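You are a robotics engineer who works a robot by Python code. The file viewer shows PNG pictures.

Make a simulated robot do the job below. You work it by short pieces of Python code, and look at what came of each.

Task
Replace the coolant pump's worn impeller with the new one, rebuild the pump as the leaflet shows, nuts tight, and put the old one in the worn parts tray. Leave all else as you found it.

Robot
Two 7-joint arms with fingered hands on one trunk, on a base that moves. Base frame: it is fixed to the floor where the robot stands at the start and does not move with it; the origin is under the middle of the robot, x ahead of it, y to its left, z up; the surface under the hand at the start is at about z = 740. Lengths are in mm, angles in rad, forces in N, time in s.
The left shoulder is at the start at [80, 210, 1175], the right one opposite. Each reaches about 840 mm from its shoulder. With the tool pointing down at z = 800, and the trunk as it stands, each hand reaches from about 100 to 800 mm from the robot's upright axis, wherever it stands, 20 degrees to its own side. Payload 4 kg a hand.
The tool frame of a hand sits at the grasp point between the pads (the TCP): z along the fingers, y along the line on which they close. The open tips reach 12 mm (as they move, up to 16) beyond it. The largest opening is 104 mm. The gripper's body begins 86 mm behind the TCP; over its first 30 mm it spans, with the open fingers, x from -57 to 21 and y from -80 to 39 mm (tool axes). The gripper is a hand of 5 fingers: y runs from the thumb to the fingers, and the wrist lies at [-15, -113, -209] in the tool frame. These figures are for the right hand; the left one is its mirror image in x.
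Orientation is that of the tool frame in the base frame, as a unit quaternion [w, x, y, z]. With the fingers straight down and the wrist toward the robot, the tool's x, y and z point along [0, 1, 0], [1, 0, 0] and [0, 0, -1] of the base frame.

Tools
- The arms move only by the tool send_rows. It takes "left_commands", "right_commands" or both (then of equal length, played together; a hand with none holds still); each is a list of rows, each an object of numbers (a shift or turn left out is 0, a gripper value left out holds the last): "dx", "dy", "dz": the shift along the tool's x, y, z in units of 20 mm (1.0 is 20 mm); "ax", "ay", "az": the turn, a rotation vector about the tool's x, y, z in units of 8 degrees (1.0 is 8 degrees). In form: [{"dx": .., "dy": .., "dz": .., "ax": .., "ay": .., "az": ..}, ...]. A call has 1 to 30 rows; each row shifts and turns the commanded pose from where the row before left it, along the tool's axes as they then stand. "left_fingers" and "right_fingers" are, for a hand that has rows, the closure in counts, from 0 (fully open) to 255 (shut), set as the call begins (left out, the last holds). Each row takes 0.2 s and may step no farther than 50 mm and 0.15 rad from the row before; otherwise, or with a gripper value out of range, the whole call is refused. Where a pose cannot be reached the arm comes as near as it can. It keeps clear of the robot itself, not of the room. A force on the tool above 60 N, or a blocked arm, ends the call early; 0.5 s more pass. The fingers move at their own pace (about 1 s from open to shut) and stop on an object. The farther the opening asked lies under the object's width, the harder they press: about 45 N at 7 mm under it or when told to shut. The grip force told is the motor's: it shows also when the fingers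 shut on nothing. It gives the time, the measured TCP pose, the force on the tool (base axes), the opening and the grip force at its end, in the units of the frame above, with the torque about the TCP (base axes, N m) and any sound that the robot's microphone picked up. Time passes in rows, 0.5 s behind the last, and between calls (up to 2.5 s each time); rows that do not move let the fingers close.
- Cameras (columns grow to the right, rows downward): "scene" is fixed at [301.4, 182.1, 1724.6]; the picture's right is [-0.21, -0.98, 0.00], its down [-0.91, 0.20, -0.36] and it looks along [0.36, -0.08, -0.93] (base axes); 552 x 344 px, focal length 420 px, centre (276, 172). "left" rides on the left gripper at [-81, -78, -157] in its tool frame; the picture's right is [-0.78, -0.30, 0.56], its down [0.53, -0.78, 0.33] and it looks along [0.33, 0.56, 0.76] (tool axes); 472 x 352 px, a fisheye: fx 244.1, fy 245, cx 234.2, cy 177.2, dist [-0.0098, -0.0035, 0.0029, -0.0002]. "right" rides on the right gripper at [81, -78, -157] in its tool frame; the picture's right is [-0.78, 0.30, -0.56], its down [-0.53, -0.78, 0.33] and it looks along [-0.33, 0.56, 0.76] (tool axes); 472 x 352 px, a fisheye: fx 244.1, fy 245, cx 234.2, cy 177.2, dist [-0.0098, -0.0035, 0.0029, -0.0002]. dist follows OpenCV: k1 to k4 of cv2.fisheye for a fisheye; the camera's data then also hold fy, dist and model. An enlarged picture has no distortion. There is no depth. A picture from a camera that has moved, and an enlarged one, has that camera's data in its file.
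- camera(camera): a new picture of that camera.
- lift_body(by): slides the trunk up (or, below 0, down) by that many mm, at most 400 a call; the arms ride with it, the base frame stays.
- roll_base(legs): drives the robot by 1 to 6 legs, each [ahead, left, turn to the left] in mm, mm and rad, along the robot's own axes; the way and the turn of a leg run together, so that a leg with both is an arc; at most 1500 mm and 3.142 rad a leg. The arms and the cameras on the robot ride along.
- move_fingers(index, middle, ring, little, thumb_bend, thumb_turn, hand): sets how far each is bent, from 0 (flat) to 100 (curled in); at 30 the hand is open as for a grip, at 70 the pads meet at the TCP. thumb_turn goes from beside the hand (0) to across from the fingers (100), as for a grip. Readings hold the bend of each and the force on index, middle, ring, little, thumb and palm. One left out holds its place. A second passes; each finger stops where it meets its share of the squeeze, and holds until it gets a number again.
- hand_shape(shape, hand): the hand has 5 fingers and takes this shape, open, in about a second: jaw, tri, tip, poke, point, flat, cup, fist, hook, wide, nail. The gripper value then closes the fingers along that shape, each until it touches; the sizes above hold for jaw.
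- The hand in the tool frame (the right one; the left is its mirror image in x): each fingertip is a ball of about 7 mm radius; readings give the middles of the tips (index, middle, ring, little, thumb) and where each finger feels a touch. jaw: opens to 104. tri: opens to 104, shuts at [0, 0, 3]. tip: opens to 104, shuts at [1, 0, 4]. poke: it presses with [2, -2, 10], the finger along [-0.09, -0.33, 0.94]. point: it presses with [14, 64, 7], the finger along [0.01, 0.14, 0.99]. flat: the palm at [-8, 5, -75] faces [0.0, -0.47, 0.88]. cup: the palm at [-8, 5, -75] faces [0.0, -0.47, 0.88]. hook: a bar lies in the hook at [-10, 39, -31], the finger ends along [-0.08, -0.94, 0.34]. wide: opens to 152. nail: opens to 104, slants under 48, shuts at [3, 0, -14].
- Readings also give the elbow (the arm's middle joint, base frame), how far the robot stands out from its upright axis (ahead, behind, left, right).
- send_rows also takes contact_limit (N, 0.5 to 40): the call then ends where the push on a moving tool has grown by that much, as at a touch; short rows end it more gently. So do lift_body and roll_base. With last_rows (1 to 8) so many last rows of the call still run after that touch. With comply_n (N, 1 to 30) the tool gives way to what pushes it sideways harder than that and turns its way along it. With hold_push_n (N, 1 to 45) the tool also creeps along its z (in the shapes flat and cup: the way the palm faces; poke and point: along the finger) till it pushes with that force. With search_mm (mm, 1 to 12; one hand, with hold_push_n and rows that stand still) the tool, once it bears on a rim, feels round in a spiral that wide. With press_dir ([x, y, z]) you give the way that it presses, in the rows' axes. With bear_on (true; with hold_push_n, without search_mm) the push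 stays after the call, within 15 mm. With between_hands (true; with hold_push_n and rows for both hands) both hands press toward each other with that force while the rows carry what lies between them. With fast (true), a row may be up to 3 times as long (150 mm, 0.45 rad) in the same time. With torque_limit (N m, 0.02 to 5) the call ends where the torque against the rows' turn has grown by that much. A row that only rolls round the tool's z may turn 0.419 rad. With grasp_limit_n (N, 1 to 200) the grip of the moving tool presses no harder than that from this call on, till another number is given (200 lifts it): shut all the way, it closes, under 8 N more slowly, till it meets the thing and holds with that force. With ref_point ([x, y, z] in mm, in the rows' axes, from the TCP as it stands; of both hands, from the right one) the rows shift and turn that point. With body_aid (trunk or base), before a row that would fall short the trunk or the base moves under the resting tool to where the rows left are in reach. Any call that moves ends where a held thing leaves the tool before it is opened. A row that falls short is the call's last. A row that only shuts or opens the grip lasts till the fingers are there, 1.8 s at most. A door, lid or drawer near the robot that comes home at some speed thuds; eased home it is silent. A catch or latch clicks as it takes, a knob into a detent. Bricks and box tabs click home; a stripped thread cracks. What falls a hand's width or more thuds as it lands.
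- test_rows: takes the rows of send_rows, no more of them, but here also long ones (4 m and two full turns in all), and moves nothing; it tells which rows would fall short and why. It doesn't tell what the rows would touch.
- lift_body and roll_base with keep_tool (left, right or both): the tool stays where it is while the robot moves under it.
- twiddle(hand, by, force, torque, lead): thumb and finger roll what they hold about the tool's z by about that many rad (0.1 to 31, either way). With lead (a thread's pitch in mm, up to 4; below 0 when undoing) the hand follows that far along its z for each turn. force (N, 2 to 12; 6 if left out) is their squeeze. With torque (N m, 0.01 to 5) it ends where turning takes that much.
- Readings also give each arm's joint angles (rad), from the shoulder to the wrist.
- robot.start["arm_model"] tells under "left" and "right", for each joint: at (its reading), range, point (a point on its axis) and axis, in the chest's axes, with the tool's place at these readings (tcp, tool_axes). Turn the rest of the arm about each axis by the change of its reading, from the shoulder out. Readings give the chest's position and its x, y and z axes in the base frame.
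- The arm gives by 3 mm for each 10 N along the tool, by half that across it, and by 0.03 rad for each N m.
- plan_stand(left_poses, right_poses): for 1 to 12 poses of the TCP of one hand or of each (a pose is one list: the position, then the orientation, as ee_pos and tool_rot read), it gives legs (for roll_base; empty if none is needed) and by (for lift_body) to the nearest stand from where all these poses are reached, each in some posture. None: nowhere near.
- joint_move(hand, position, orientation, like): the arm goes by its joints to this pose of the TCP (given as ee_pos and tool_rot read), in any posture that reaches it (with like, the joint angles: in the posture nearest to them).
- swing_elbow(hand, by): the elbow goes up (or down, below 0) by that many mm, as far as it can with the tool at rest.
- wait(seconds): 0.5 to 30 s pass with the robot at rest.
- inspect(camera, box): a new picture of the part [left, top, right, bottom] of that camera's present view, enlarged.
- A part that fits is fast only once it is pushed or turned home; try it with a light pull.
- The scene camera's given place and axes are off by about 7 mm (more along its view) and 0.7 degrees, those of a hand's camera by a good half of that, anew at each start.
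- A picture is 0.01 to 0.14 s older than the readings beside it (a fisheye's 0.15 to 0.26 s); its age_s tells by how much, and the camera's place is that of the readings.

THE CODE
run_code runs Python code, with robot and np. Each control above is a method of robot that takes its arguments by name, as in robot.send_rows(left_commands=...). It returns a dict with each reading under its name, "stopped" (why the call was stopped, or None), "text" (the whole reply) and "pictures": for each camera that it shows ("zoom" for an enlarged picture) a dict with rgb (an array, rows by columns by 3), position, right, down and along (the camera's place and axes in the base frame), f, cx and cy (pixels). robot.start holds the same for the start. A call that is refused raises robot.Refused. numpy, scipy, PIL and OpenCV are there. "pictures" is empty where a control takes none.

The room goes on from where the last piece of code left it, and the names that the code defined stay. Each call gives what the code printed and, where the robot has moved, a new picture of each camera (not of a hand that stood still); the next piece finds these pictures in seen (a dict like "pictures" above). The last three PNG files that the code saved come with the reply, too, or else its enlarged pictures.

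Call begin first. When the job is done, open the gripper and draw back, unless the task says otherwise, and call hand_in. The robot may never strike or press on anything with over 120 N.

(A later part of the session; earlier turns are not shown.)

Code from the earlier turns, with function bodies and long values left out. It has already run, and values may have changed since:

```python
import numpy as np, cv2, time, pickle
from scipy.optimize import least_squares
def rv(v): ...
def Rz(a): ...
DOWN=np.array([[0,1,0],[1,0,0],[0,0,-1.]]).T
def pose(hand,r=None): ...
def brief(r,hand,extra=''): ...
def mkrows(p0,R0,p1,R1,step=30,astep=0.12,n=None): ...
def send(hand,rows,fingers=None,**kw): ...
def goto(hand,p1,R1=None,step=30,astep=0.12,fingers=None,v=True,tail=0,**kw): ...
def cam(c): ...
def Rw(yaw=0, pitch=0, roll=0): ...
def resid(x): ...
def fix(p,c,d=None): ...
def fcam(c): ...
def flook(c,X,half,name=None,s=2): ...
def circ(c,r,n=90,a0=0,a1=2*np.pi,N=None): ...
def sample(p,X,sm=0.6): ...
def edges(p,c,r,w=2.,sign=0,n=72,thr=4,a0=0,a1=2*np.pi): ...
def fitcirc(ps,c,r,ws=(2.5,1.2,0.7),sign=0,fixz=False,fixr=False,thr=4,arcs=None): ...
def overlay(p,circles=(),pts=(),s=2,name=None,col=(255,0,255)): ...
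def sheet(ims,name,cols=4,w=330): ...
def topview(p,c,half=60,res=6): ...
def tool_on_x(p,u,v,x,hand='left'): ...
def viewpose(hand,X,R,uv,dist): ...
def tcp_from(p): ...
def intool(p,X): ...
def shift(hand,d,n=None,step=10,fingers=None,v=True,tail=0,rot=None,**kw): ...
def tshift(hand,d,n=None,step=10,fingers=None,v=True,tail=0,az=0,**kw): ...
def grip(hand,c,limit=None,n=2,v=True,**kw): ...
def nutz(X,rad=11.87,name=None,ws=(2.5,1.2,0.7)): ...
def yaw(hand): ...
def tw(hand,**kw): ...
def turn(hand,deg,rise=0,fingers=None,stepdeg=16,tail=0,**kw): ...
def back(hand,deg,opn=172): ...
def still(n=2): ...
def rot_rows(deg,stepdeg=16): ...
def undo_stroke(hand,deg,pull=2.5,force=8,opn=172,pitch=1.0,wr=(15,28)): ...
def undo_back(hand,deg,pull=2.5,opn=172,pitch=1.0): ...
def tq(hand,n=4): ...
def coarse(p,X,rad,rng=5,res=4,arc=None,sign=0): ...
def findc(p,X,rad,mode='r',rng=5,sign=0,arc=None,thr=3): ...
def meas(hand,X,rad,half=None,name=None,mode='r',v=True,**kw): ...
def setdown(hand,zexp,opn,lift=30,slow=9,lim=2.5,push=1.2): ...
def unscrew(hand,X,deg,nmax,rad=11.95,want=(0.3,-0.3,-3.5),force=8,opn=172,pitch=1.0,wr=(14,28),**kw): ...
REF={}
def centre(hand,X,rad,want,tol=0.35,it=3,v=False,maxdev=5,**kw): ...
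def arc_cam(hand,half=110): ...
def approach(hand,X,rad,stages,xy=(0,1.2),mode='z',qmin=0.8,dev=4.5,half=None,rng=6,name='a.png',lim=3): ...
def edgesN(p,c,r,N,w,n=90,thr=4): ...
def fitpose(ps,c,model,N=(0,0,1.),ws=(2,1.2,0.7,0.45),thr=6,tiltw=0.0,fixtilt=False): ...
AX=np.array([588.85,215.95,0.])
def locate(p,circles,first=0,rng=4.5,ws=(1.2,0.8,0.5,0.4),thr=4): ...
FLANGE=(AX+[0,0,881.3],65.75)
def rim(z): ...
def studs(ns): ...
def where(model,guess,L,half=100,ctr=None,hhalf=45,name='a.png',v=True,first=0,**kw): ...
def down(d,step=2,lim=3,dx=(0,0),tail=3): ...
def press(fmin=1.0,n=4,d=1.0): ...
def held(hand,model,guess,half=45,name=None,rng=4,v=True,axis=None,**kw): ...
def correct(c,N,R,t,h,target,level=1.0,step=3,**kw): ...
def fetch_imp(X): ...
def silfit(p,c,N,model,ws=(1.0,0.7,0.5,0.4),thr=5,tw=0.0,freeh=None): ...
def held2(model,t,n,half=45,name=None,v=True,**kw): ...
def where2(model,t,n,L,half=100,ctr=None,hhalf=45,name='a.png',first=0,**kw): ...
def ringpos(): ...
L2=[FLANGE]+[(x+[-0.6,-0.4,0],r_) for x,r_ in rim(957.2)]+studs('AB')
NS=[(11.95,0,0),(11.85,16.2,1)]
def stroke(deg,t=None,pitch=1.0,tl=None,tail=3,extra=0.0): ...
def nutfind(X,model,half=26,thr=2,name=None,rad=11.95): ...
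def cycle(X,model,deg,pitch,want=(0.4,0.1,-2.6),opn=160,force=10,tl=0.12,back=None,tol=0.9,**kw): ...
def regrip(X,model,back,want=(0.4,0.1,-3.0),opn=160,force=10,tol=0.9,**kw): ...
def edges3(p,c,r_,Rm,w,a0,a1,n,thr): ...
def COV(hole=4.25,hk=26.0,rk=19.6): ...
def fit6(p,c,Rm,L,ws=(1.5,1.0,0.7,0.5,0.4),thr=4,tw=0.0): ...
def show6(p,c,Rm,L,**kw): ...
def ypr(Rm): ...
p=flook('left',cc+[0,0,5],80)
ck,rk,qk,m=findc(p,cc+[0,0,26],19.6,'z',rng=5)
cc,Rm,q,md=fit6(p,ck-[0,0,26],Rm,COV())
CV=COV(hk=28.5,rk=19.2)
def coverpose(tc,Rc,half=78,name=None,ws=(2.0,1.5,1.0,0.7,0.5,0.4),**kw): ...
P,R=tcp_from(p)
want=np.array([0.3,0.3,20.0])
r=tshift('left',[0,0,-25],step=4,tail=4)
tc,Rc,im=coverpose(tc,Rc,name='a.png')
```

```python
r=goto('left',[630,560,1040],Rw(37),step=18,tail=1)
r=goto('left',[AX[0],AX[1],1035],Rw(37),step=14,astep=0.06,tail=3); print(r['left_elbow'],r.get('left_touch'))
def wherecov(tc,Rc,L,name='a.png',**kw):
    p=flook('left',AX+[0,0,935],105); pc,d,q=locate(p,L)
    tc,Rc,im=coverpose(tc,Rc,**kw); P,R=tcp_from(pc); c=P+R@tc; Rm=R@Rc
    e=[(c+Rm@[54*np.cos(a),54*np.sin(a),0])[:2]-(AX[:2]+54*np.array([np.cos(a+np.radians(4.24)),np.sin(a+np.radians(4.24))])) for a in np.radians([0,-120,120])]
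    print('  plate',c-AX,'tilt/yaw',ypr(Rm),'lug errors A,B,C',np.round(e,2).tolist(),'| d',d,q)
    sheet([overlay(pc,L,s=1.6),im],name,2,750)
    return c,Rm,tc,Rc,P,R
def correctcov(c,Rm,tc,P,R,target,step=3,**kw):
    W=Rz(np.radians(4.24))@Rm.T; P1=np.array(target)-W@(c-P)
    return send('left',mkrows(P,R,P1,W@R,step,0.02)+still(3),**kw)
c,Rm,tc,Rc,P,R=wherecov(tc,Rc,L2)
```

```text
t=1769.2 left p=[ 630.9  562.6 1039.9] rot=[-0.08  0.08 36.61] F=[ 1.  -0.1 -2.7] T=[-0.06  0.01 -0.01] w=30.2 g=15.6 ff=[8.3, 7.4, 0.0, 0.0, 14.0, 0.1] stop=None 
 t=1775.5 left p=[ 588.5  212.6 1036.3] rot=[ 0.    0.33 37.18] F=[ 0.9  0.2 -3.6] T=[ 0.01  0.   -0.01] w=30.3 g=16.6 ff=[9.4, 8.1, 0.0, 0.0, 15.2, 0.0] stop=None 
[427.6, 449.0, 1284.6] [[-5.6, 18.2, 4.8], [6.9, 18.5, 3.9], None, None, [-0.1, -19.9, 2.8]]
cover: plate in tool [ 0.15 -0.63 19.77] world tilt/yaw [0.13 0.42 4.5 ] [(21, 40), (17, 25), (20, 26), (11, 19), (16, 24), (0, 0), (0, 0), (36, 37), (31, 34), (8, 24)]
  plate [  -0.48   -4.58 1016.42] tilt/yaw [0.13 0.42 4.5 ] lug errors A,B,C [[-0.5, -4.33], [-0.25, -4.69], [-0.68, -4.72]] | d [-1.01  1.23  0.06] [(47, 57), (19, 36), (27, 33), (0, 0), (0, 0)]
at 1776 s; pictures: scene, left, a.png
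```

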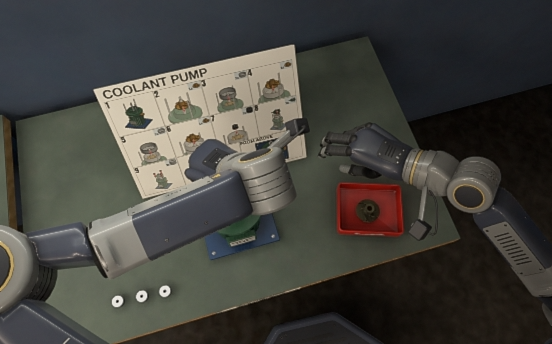

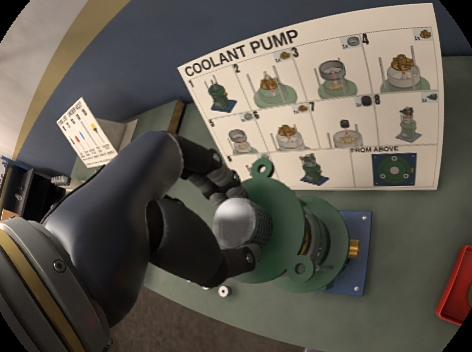

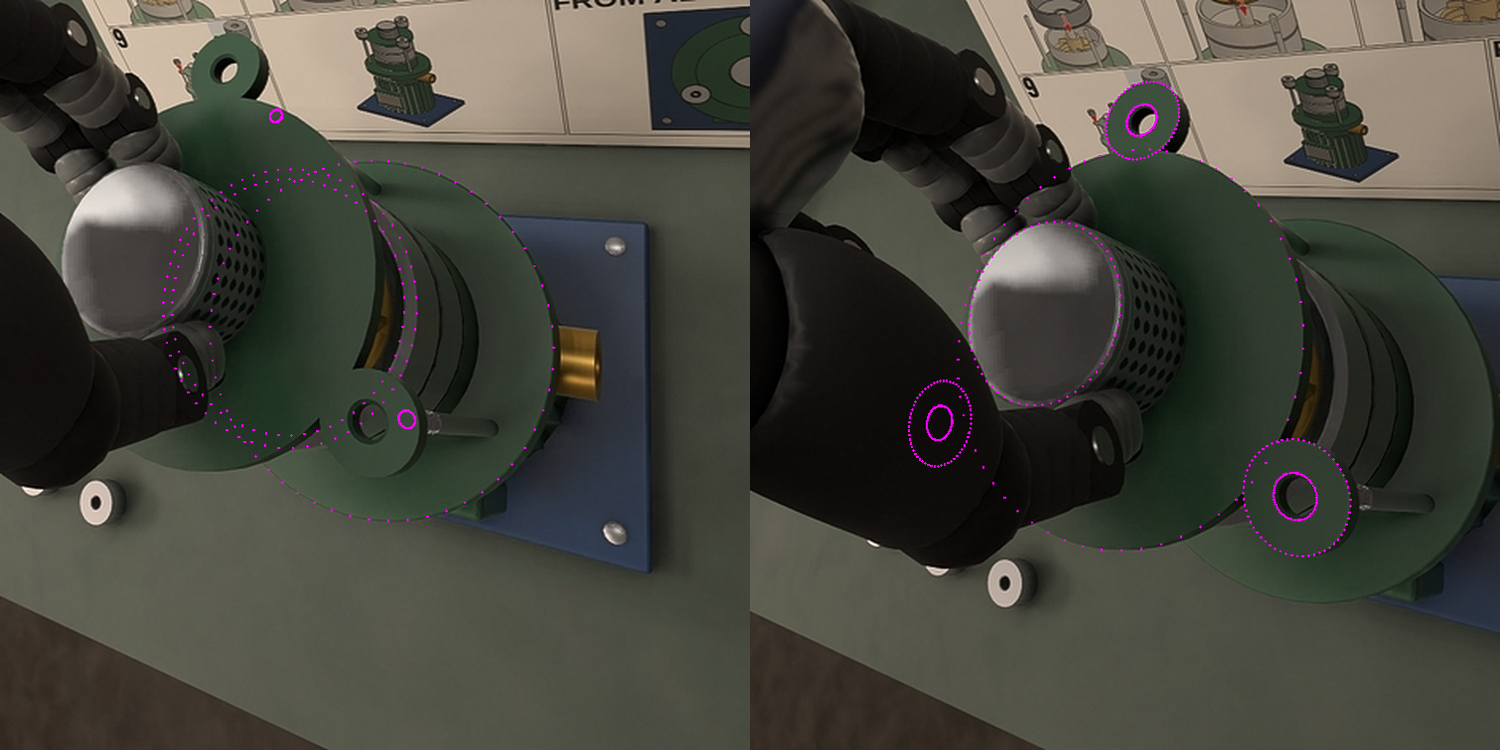

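```python
r=correctcov(c,Rm,tc,P,R,AX+[-0.2,-0.1,989],contact_limit=3); brief(r,'left')
LC=[FLANGE]
c,Rm,tc,Rc,P,R=wherecov(tc,Rc,[FLANGE]+studs('B'))
p=flook('right',AX+[0,0,975],70,name='b.png')
```

```text
t=1778.3 left p=[ 591.1  217.9 1007.4] rot=[ 0.33  0.   37.02] F=[ 0.4 -0.8 -3.3] T=[ 0.02 -0.02  0.01] w=30.3 g=15.6 ff=[9.3, 8.1, 0.0, 0.0, 15.1, 0.0] stop=None 
cover: plate in tool [ 0.08 -0.66 19.58] world tilt/yaw [ 0.24 -0.12  4.53] [(24, 38), (12, 24), (25, 32), (13, 20), (11, 21), (0, 0), (0, 0), (31, 34), (35, 36), (16, 24)]
  plate [  0.67   0.72 988.13] tilt/yaw [ 0.24 -0.12  4.53] lug errors A,B,C [[0.65, 0.99], [0.91, 0.6], [0.44, 0.57]] | d [-1.03  0.67 -0.29] [(52, 64), (3, 5)]
at 1778 s; pictures: scene, left, a.png, b.png
```

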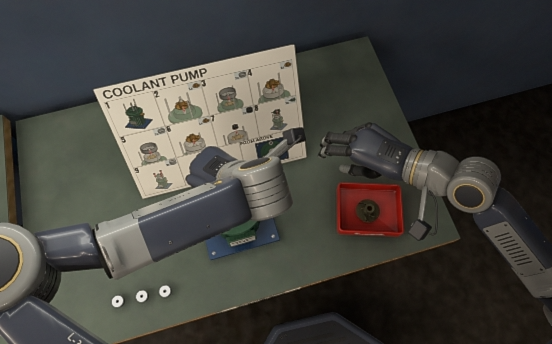

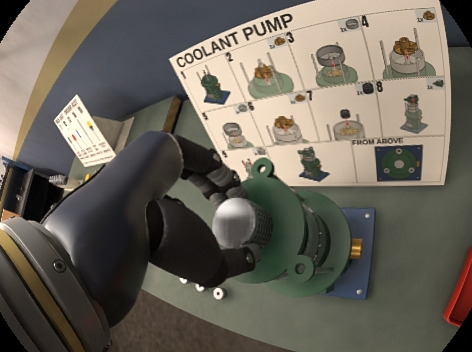

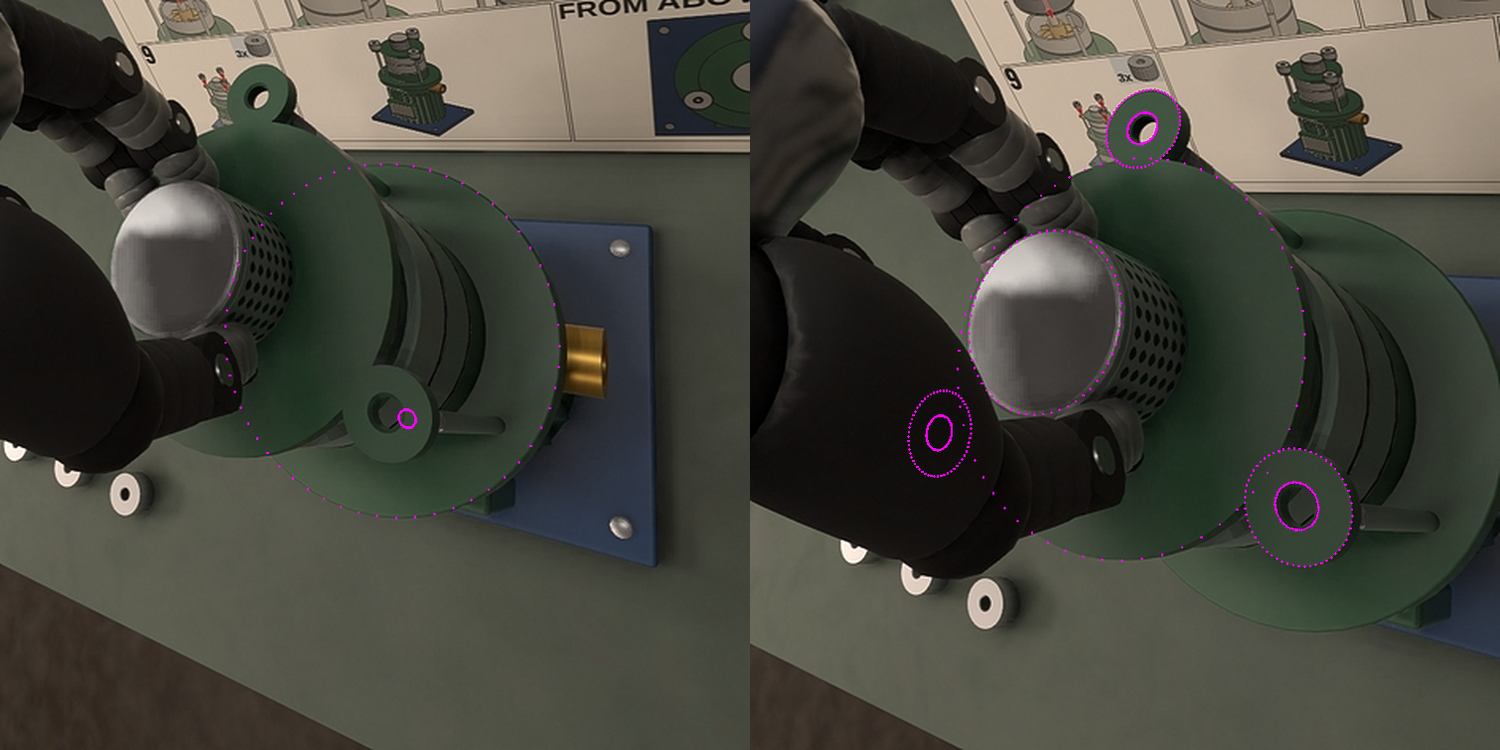

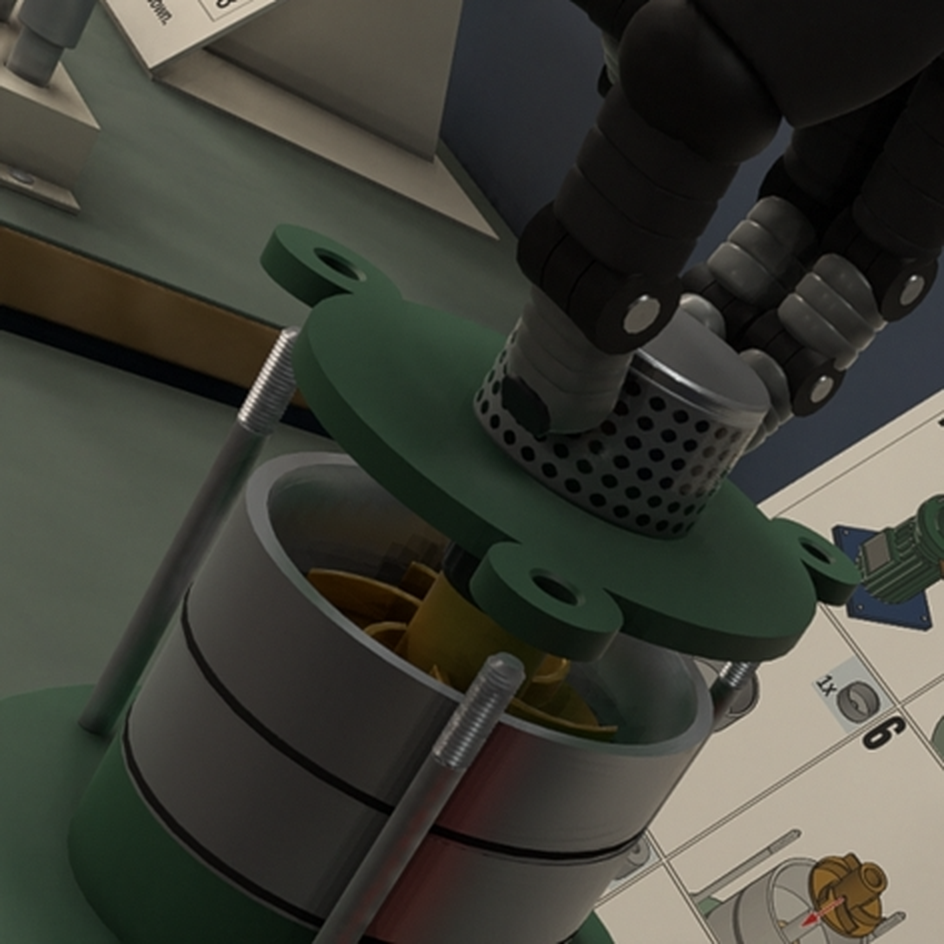

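```python
def rightcov(c,Rm,name='b.png'):
    p=flook('right',AX+[0,0,945],90)
    pc,d,q=locate(p,[FLANGE]+[(x+[-0.6,-0.4,0],r_) for x,r_ in rim(957.2)]+studs('BC'))
    p2=dict(flook('right',AX+[0,0,975],70)); p2['position']=p2['position']-d
    c2,R2,q2,md=fit6(p2,c,Rm,CV[1:],ws=(2,1.5,1,0.7,0.5))
    print('right view: plate',c2-AX,ypr(R2),q2,'d',d,q)
    v=c2-p2['position']; v/=np.linalg.norm(v); s=np.cross(v,[0,0,1]); s/=np.linalg.norm(s); print('   across the view',round(float((c2-AX)@s),2),'dir',s,' left cam says',round(float((c-AX)@s),2))
    overlay(p2,[(c2+R2@np.array(xy,float),r_,R2[:,2]) for xy,r_,a0,a1,n in CV if r_<11]+studs('ABC'),name=name)
    return c2,R2
r=correctcov(c,Rm,tc,P,R,AX+[-0.1,-0.1,983.5],step=2,contact_limit=2.5); brief(r,'left')
c,Rm,tc,Rc,P,R=wherecov(tc,Rc,[FLANGE]+studs('B'))
c2,R2=rightcov(c,Rm)
```

```text
t=1779.7 left p=[ 588.2  216.8 1004.2] rot=[ 0.08 -0.41 36.66] F=[-0.1 -0.3 -4.2] T=[-0.04 -0.01 -0.04] w=30.3 g=15.8 ff=[9.3, 8.1, 0.0, 0.1, 15.1, 0.0] stop=None 
cover: plate in tool [ 0.03 -0.78 19.8 ] world tilt/yaw [-0.59  1.07  4.2 ] [(22, 39), (9, 17), (22, 30), (14, 19), (15, 24), (0, 0), (0, 0), (30, 35), (34, 36), (12, 22)]
  plate [ -0.27   0.95 984.99] tilt/yaw [-0.59  1.07  4.2 ] lug errors A,B,C [[-0.26, 0.91], [-0.3, 0.97], [-0.23, 0.96]] | d [-1.14  0.39  1.02] [(50, 65), (1, 3)]
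right view: plate [ -0.08   1.27 985.  ] [-0.46  0.06  3.93] [(6, 15), (14, 25), (3, 12), (25, 38), (15, 29), (9, 17), (13, 34), (20, 32), (9, 19)] d [-0.03  0.97  1.05] [(36, 45), (24, 35), (27, 38), (10, 12), (6, 7)]
   across the view -0.72 dir [ 0.86 -0.52  0.  ]  left cam says -0.72
at 1780 s; pictures: scene, left, a.png, b.png
```

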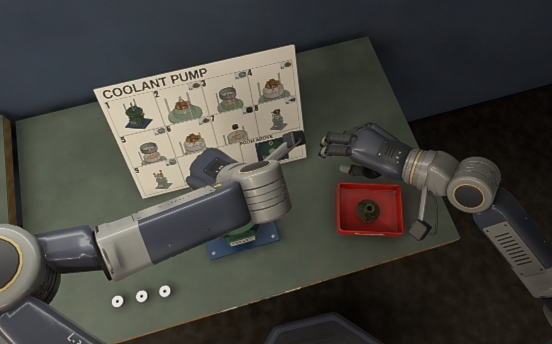

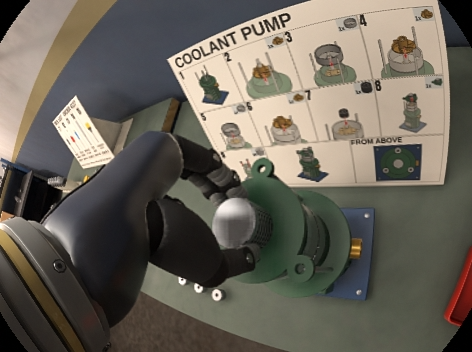

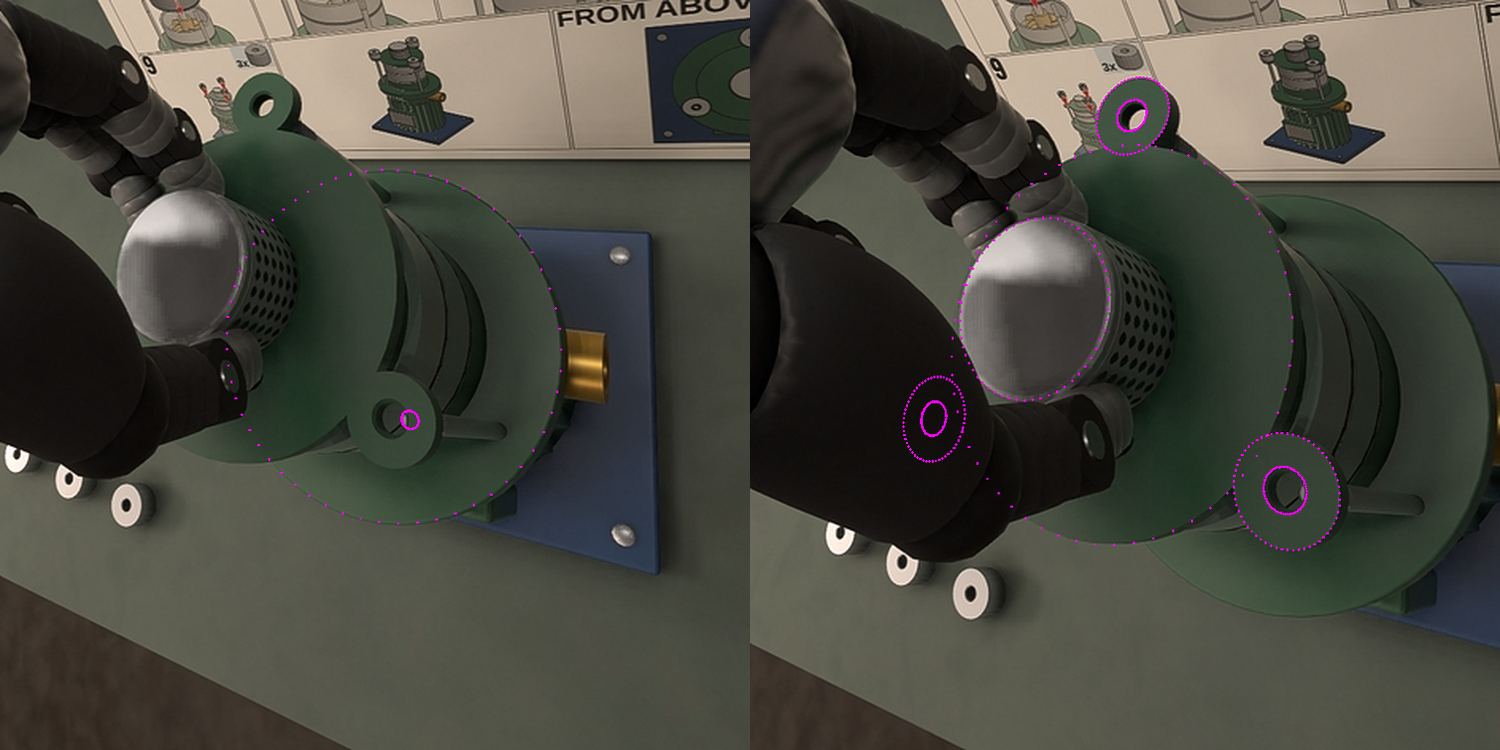

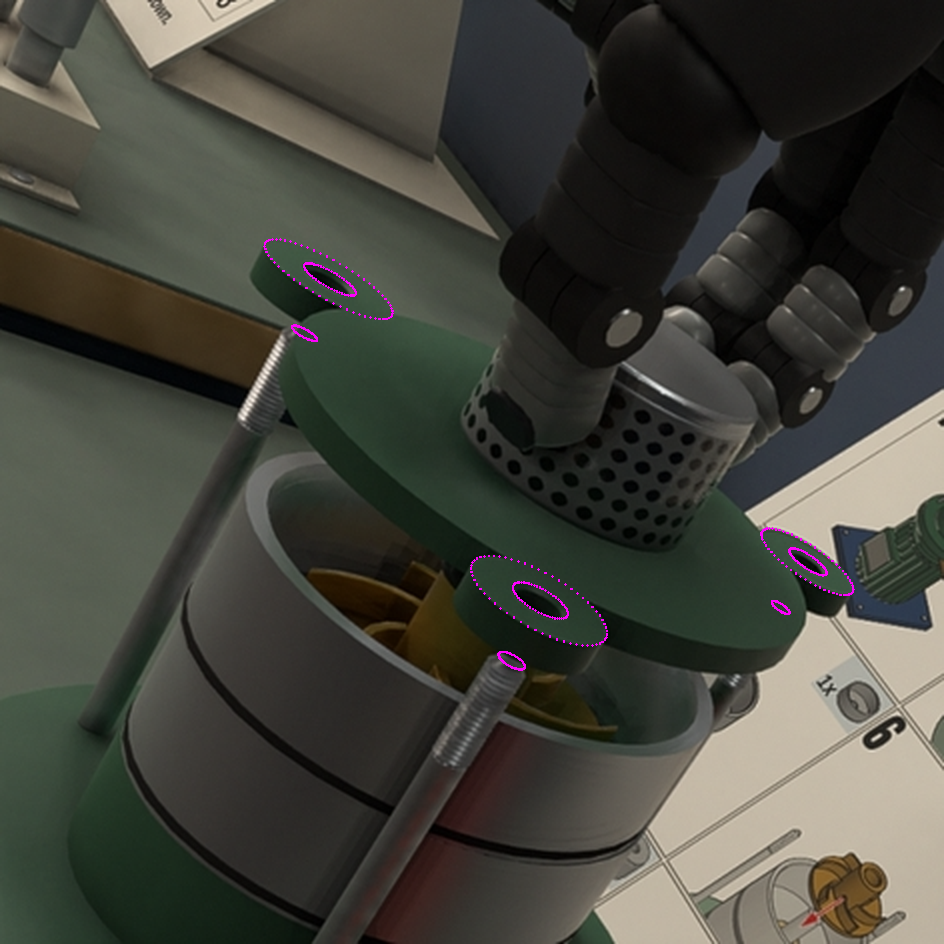

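```python
r=shift('left',[0.2,-1.1,-2.5],step=1.5,tail=3,v=False); print(r['left_mean force'],pose('left')[0])
c,Rm,tc,Rc,P,R=wherecov(tc,Rc,[FLANGE]+studs('B'))
dx=-0.8*(c-AX)[:2] if np.hypot(*(c-AX)[:2])>0.6 else np.zeros(2)
for i in range(7):
    r=shift('left',[*(dx if i==0 else (0,0)),-1.5],tail=3,v=False); f=r['left_mean force']; print(f,r['left_torque'],pose('left')[0])
    if f[2]>-1.5 or np.hypot(*f[:2])>3: break
c,Rm,tc,Rc,P,R=wherecov(tc,Rc,[FLANGE]+studs('B'))
c2,R2=rightcov(c,Rm)
```

```text
[-0.51, 0.18, -3.76] [ 589.  217. 1003.]
cover: plate in tool [ 0.02 -0.48 19.83] world tilt/yaw [-0.25 -0.17  5.9 ] [(25, 43), (12, 19), (23, 32), (13, 20), (20, 22), (0, 0), (0, 0), (29, 34), (32, 34), (12, 21)]
  plate [  0.17  -0.53 982.87] tilt/yaw [-0.25 -0.17  5.9 ] lug errors A,B,C [[0.03, 1.03], [1.58, -1.18], [-1.11, -1.42]] | d [-1.22  0.53 -0.19] [(49, 63), (17, 20)]
[-0.09, -0.09, -3.85] [-0.01, -0.01, 0.01] [589.4 216.3 998.9]
[-0.26, 0.0, -4.41] [0.0, 0.01, 0.01] [ 588.6  216.4 1000.1]
[0.13, 0.02, -4.31] [0.01, 0.0, -0.02] [589.2 215.5 996.8]
[0.21, 0.04, -3.87] [0.0, -0.03, 0.03] [589.4 216.1 996.5]
[0.15, -0.21, -4.24] [-0.02, 0.02, 0.01] [589.9 217.  996.3]
[0.13, -0.35, -4.09] [-0.02, -0.01, 0.03] [589.8 215.4 991.8]
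[0.06, -0.03, -3.87] [-0.03, 0.01, -0.01] [589.4 214.9 991.4]
cover: plate in tool [ 0.33 -0.8  19.71] world tilt/yaw [-0.19  1.67  4.13] [(22, 42), (11, 16), (19, 30), (8, 17), (17, 26), (0, 0), (0, 0), (17, 33), (31, 35), (14, 24)]
  plate [  0.36  -0.5  971.83] tilt/yaw [-0.19  1.67  4.13] lug errors A,B,C [[0.37, -0.6], [0.26, -0.44], [0.45, -0.46]] | d [-1.27 -0.77  1.  ] [(46, 65), (17, 22)]
right view: plate [ -3.32  -5.12 974.32] [-0.6   1.44  4.33] [(1, 7), (16, 22), (4, 10), (8, 16), (6, 12), (7, 14), (10, 22), (14, 31), (6, 11)] d [0.04 1.24 0.72] [(33, 46), (23, 26), (20, 31), (14, 17), (9, 14)]
   across the view -0.19 dir [ 0.86 -0.52  0.  ]  left cam says 0.57
at 1787 s; pictures: scene, left, a.png, b.png
```

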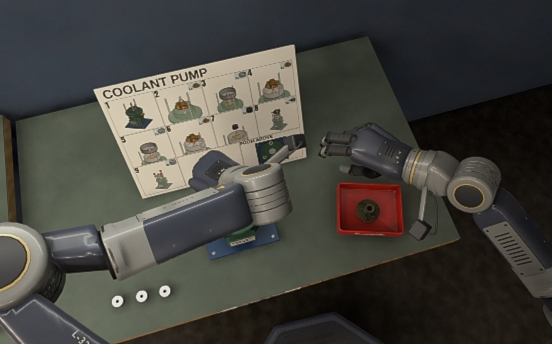

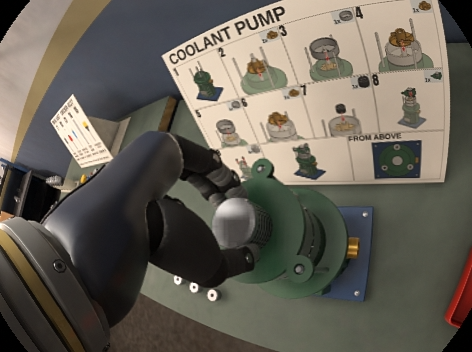

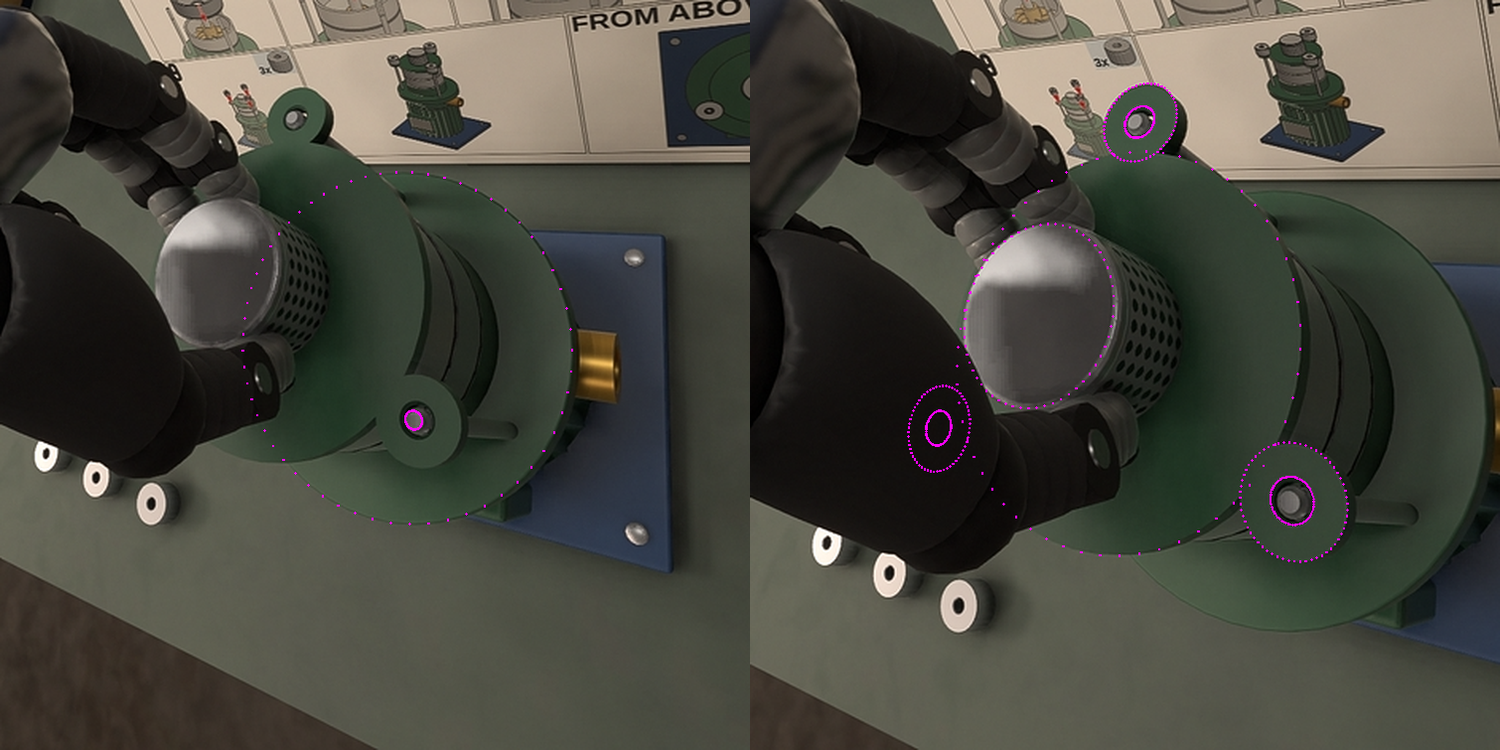

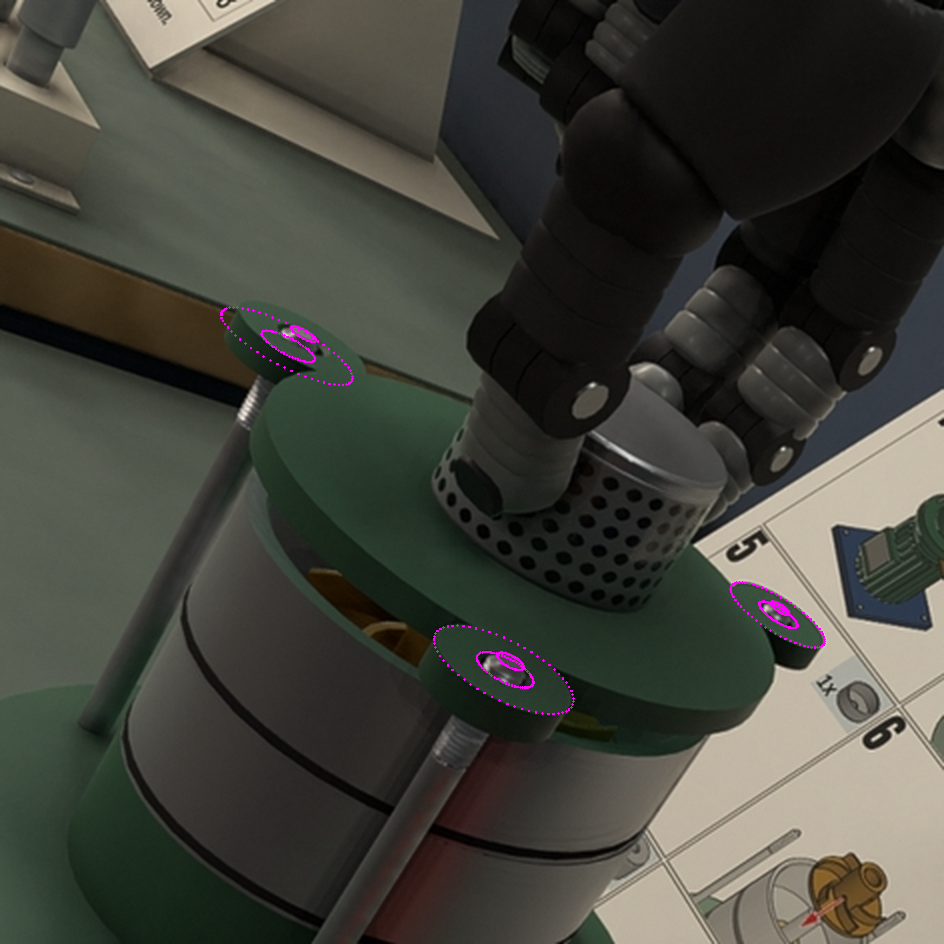

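```python
for i in range(11):
    r=shift('left',[*((-0.5,0.2) if i==0 else (0,0)),-1.3],tail=3,v=False); f=r['left_mean force']; print(f,r['left_torque'],pose('left')[0])
    if f[2]>2.0 or np.hypot(*f[:2])>4: break
c,Rm,tc,Rc,P,R=wherecov(tc,Rc,[FLANGE]+studs('AB'))
p=flook('right',AX+[0,0,960],70,name='b.png')
```

```text
[-0.1, -0.41, -4.15] [-0.01, 0.02, -0.04] [588.8 215.6 990. ]
[0.19, -0.09, -3.8] [0.03, -0.05, 0.02] [587.7 216.9 990.3]
[0.03, -0.17, -3.8] [-0.04, 0.02, -0.04] [588.9 216.5 988. ]
[0.04, -0.16, -4.24] [0.01, 0.0, -0.01] [588.8 216.5 984.5]
[-0.21, -0.66, -4.14] [-0.01, -0.02, 0.04] [588.6 216.2 984.2]
[0.31, -0.48, -3.36] [-0.03, 0.02, 0.0] [587.9 215.9 982.5]
[-0.2, -0.01, 0.17] [-0.01, 0.02, 0.01] [587.9 215.8 982.2]
[-0.33, -0.23, 3.0] [0.0, 0.0, -0.02] [588.2 216.3 983.5]
cover: plate in tool [ 0.57 -0.8  19.48] world tilt/yaw [-0.16  1.18  4.21] [(16, 30), (12, 20), (23, 31), (7, 15), (11, 23), (0, 0), (0, 0), (26, 35), (32, 36), (8, 17)]
  plate [ -0.59  -0.26 963.73] tilt/yaw [-0.16  1.18  4.21] lug errors A,B,C [[-0.59, -0.29], [-0.62, -0.24], [-0.56, -0.26]] | d [0.01 0.31 0.28] [(33, 54), (17, 24), (20, 30)]
at 1795 s; pictures: scene, left, a.png, b.png
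```

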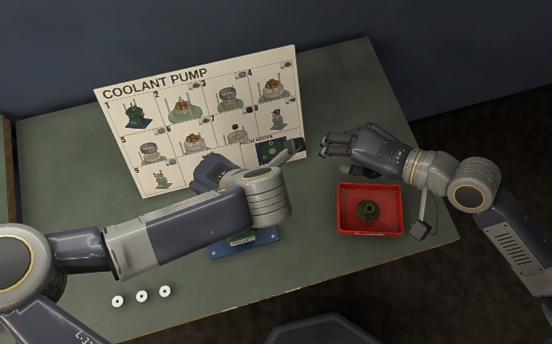

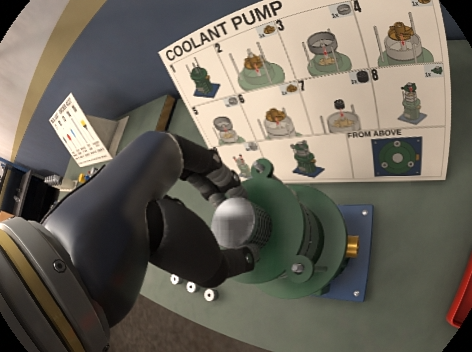

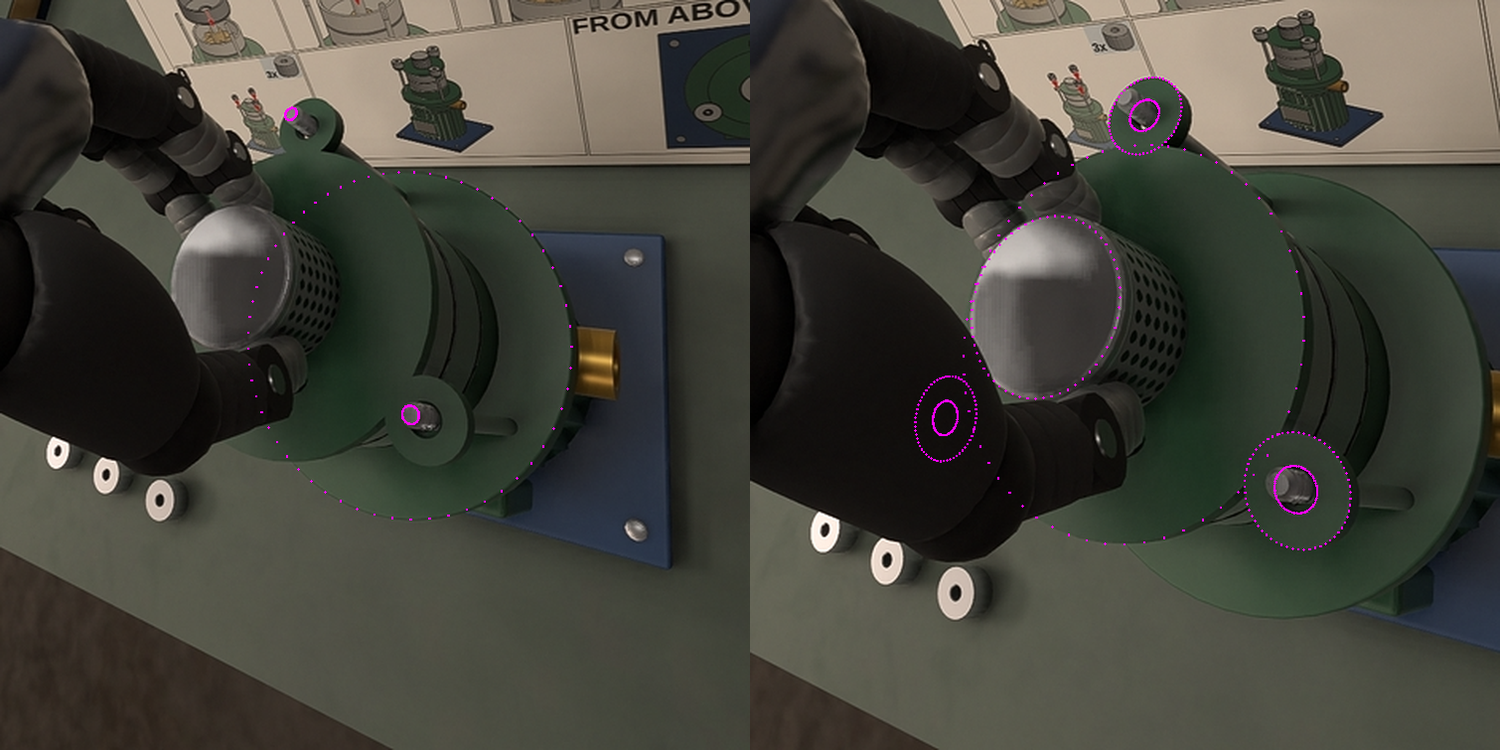

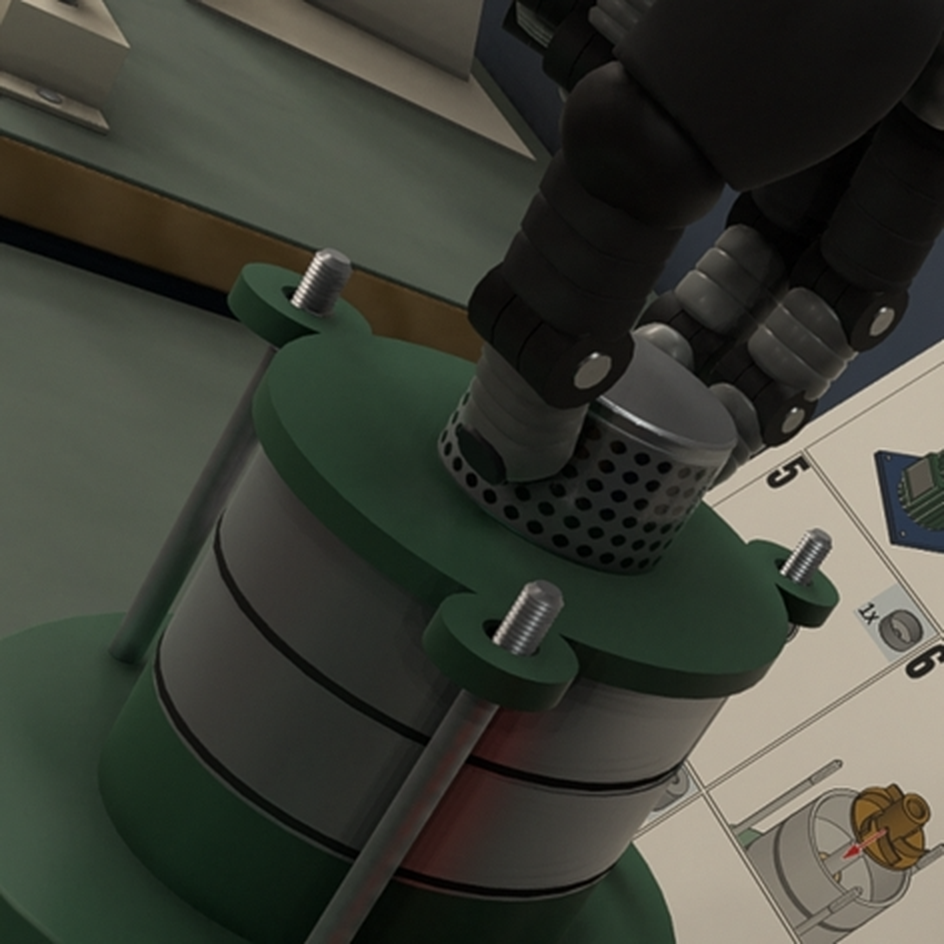

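```python
r=grip('left',115,n=3)
r=shift('left',[0,0,30],step=5,contact_limit=4,tail=1); assert not r['stopped']
r=goto('left',[AX[0],AX[1],1065],Rw(10),step=10,astep=0.1,tail=2)
p=flook('left',AX+[0,0,935],105); pc,d,q=locate(p,[FLANGE]+studs('ABC')); print(d,q)
p2=dict(flook('left',AX+[0,0,968],78)); p2['position']=p2['position']-d
c,Rm,q,md=fit6(p2,AX+[-0.5,-0.2,963.4],Rz(np.radians(4.2)),CV); print(c-AX,ypr(Rm),q)
show6(p2,c,Rm,CV,name='a.png')
p=flook('right',AX+[0,0,945],80)
sheet([REF['right_cover']['rgb'],p['rgb']],'b.png',2,750)
```

```text
grip t=1797.2 left p=[588.  214.4 984.5] rot=[ 0.08 -0.41 36.51] F=[-0.2  0.  -0.3] T=[-0.02 -0.03  0.  ] w=56.7 g=0.0 ff=[0.0, 0.0, 0.0, 0.0, 0.1, 0.0] stop=None 
   tips [[-9.0, 35.4, 4.3], [8.1, 34.8, 4.9], [24.8, -6.7, -56.4], [36.0, -8.2, -63.2], [-0.2, -37.4, 2.5]]
 t=1798.8 left p=[ 588.8  215.9 1011.6] rot=[ 0.16 -0.49 36.51] F=[-0.3  0.  -0.2] T=[0.   0.01 0.01] w=56.7 g=0.0 ff=[0.1, 0.0, 0.0, 0.0, 0.0, 0.1] stop=None 
 t=1800.5 left p=[ 588.5  217.  1065.3] rot=[ 0.08 -0.08  9.82] F=[0.3 1.2 0.3] T=[-0.01 -0.02  0.  ] w=56.7 g=0.0 ff=[0.1, 0.1, 0.0, 0.0, 0.0, 0.0] stop=None 
[0.96 0.49 0.9 ] [(45, 59), (10, 17), (16, 21), (4, 7)]
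[ -0.68   0.2  963.2 ] [0.14 0.21 3.89] [(20, 39), (25, 34), (25, 32), (8, 16), (30, 40), (13, 16), (9, 12), (37, 40), (29, 35), (7, 19)]
at 1801 s; pictures: scene, left, a.png, b.png
```

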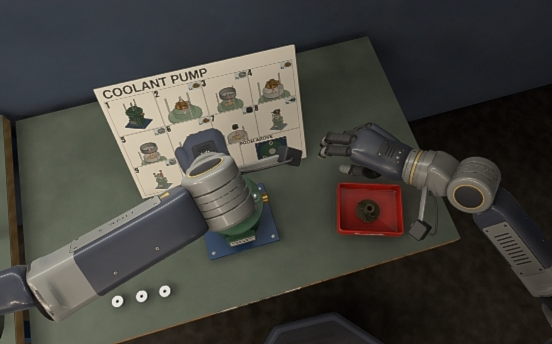

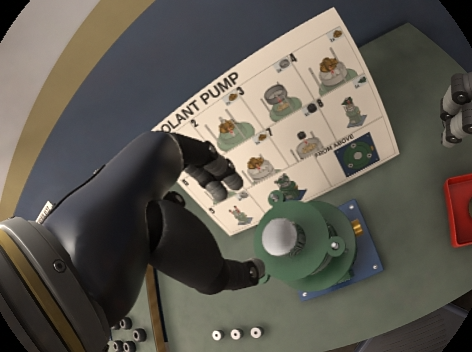

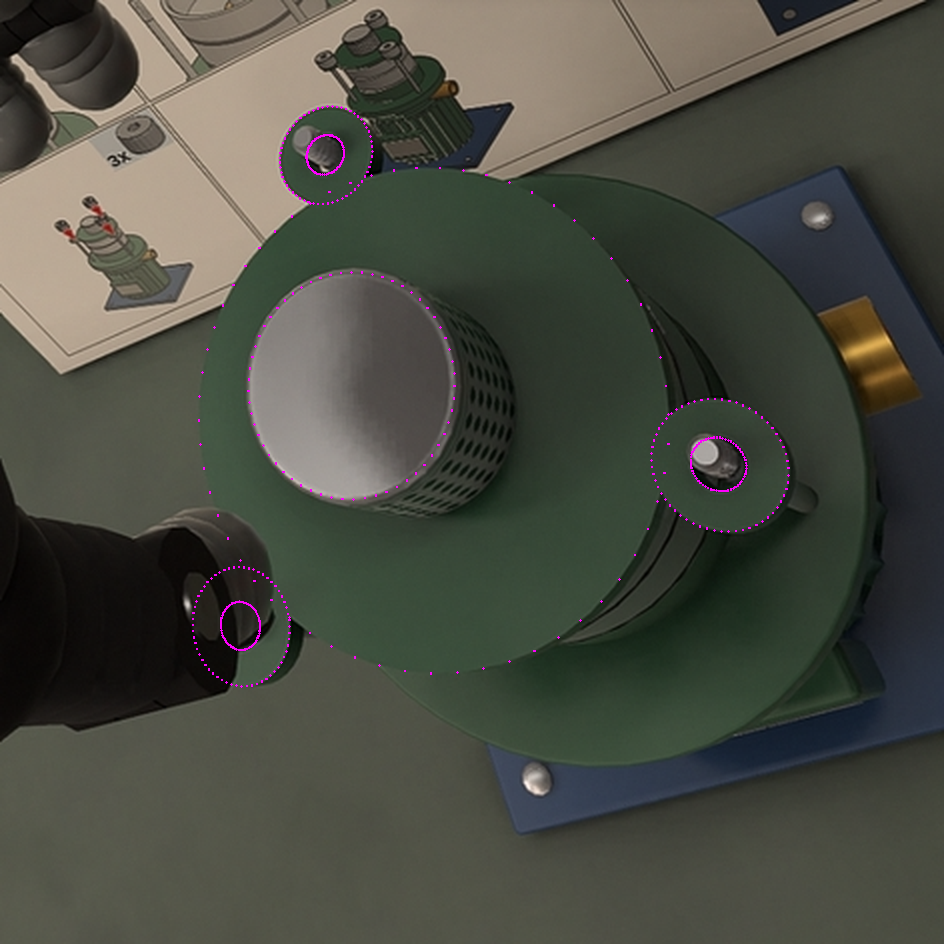

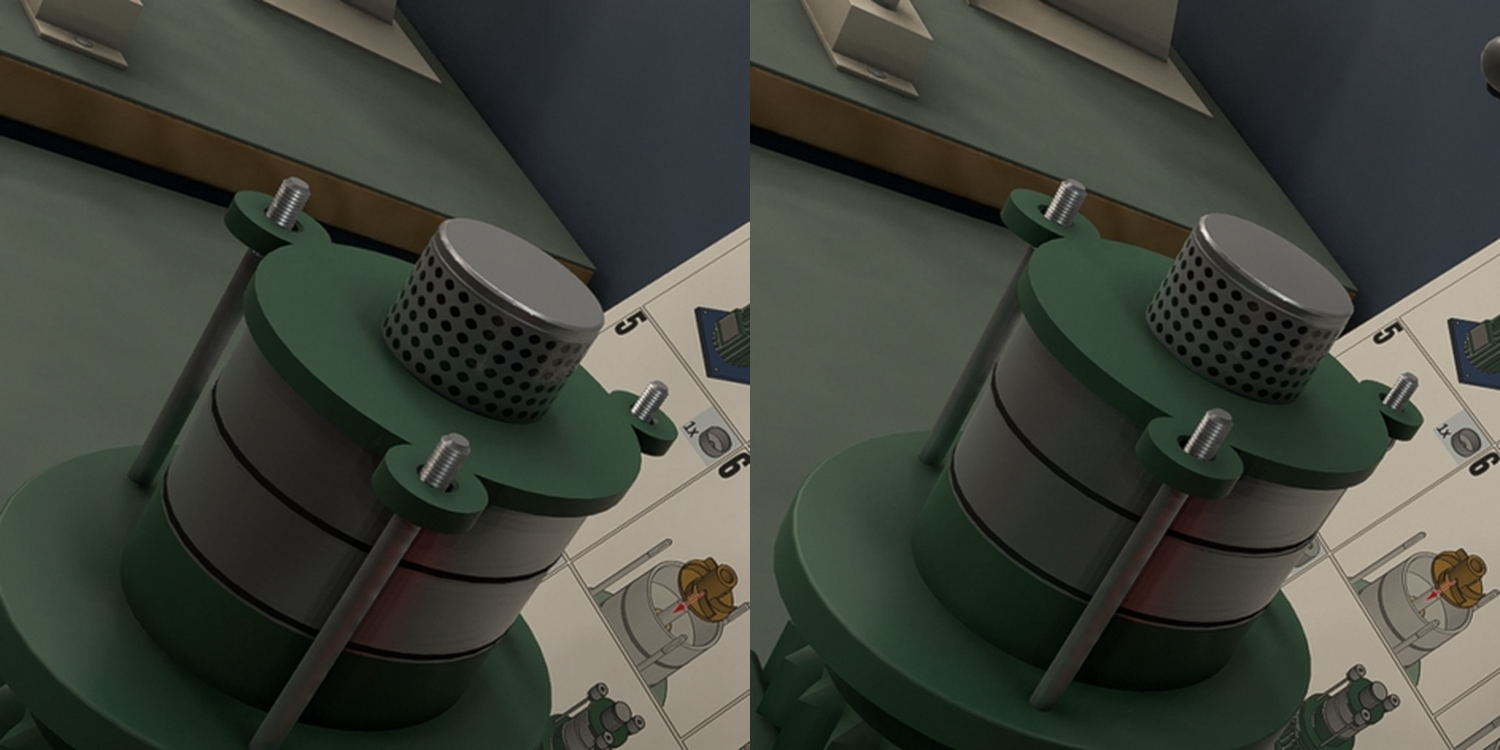

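```python
r=goto('left',[500,380,1040],DOWN,step=25,astep=0.08,tail=0,fingers=160)
X=np.array([459.2,404.0,758.])
r=goto('left',[X[0],X[1],815],DOWN,step=22,tail=2); print(r['left_elbow'])
c,t,p=meas('left',X,11.95,half=28,mode='z',rng=6,sign=-1)
c,N,q,m=silfit(p,c,[0,0,1],NS,tw=5,freeh=1,thr=3,ws=(1.5,1,0.7,0.5)); print(c,np.degrees(N[:2]),q,m)
overlay(p,[(c,11.95),(c-[0,0,m[1][1]],11.85)],name='a.png'); t=intool(p,c); print(t)
```

```text
t=1802.7 left p=[ 498.6  378.5 1039. ] rot=[-0.32  0.16  0.16] F=[0.  0.2 0.3] T=[0.01 0.   0.01] w=39.5 g=0.1 ff=[0.1, 0.0, 0.0, 0.0, 0.1, 0.1] stop=None 
 t=1805.5 left p=[460.2 406.5 813.9] rot=[0.08 0.08 0.16] F=[0.  0.6 0.6] T=[-0.04 -0.02  0.02] w=39.5 g=0.1 ff=[0.1, 0.0, 0.0, 0.1, 0.1, 0.0] stop=None 
[99.4, 553.6, 1139.6]
meas left: c=[458.61 402.51 758.  ] r=11.75 q=0.97 n=72 tool=[-2.79 -1.88 54.37]
[459.77 403.74 754.62] [ 0.01 -0.  ] [(55, 59), (19, 26)] [[11.95, 0, 0], [11.85, np.float64(16.028863321949263), 1]]
[-1.56 -0.72 57.75]
at 1806 s; pictures: scene, left, a.png
```

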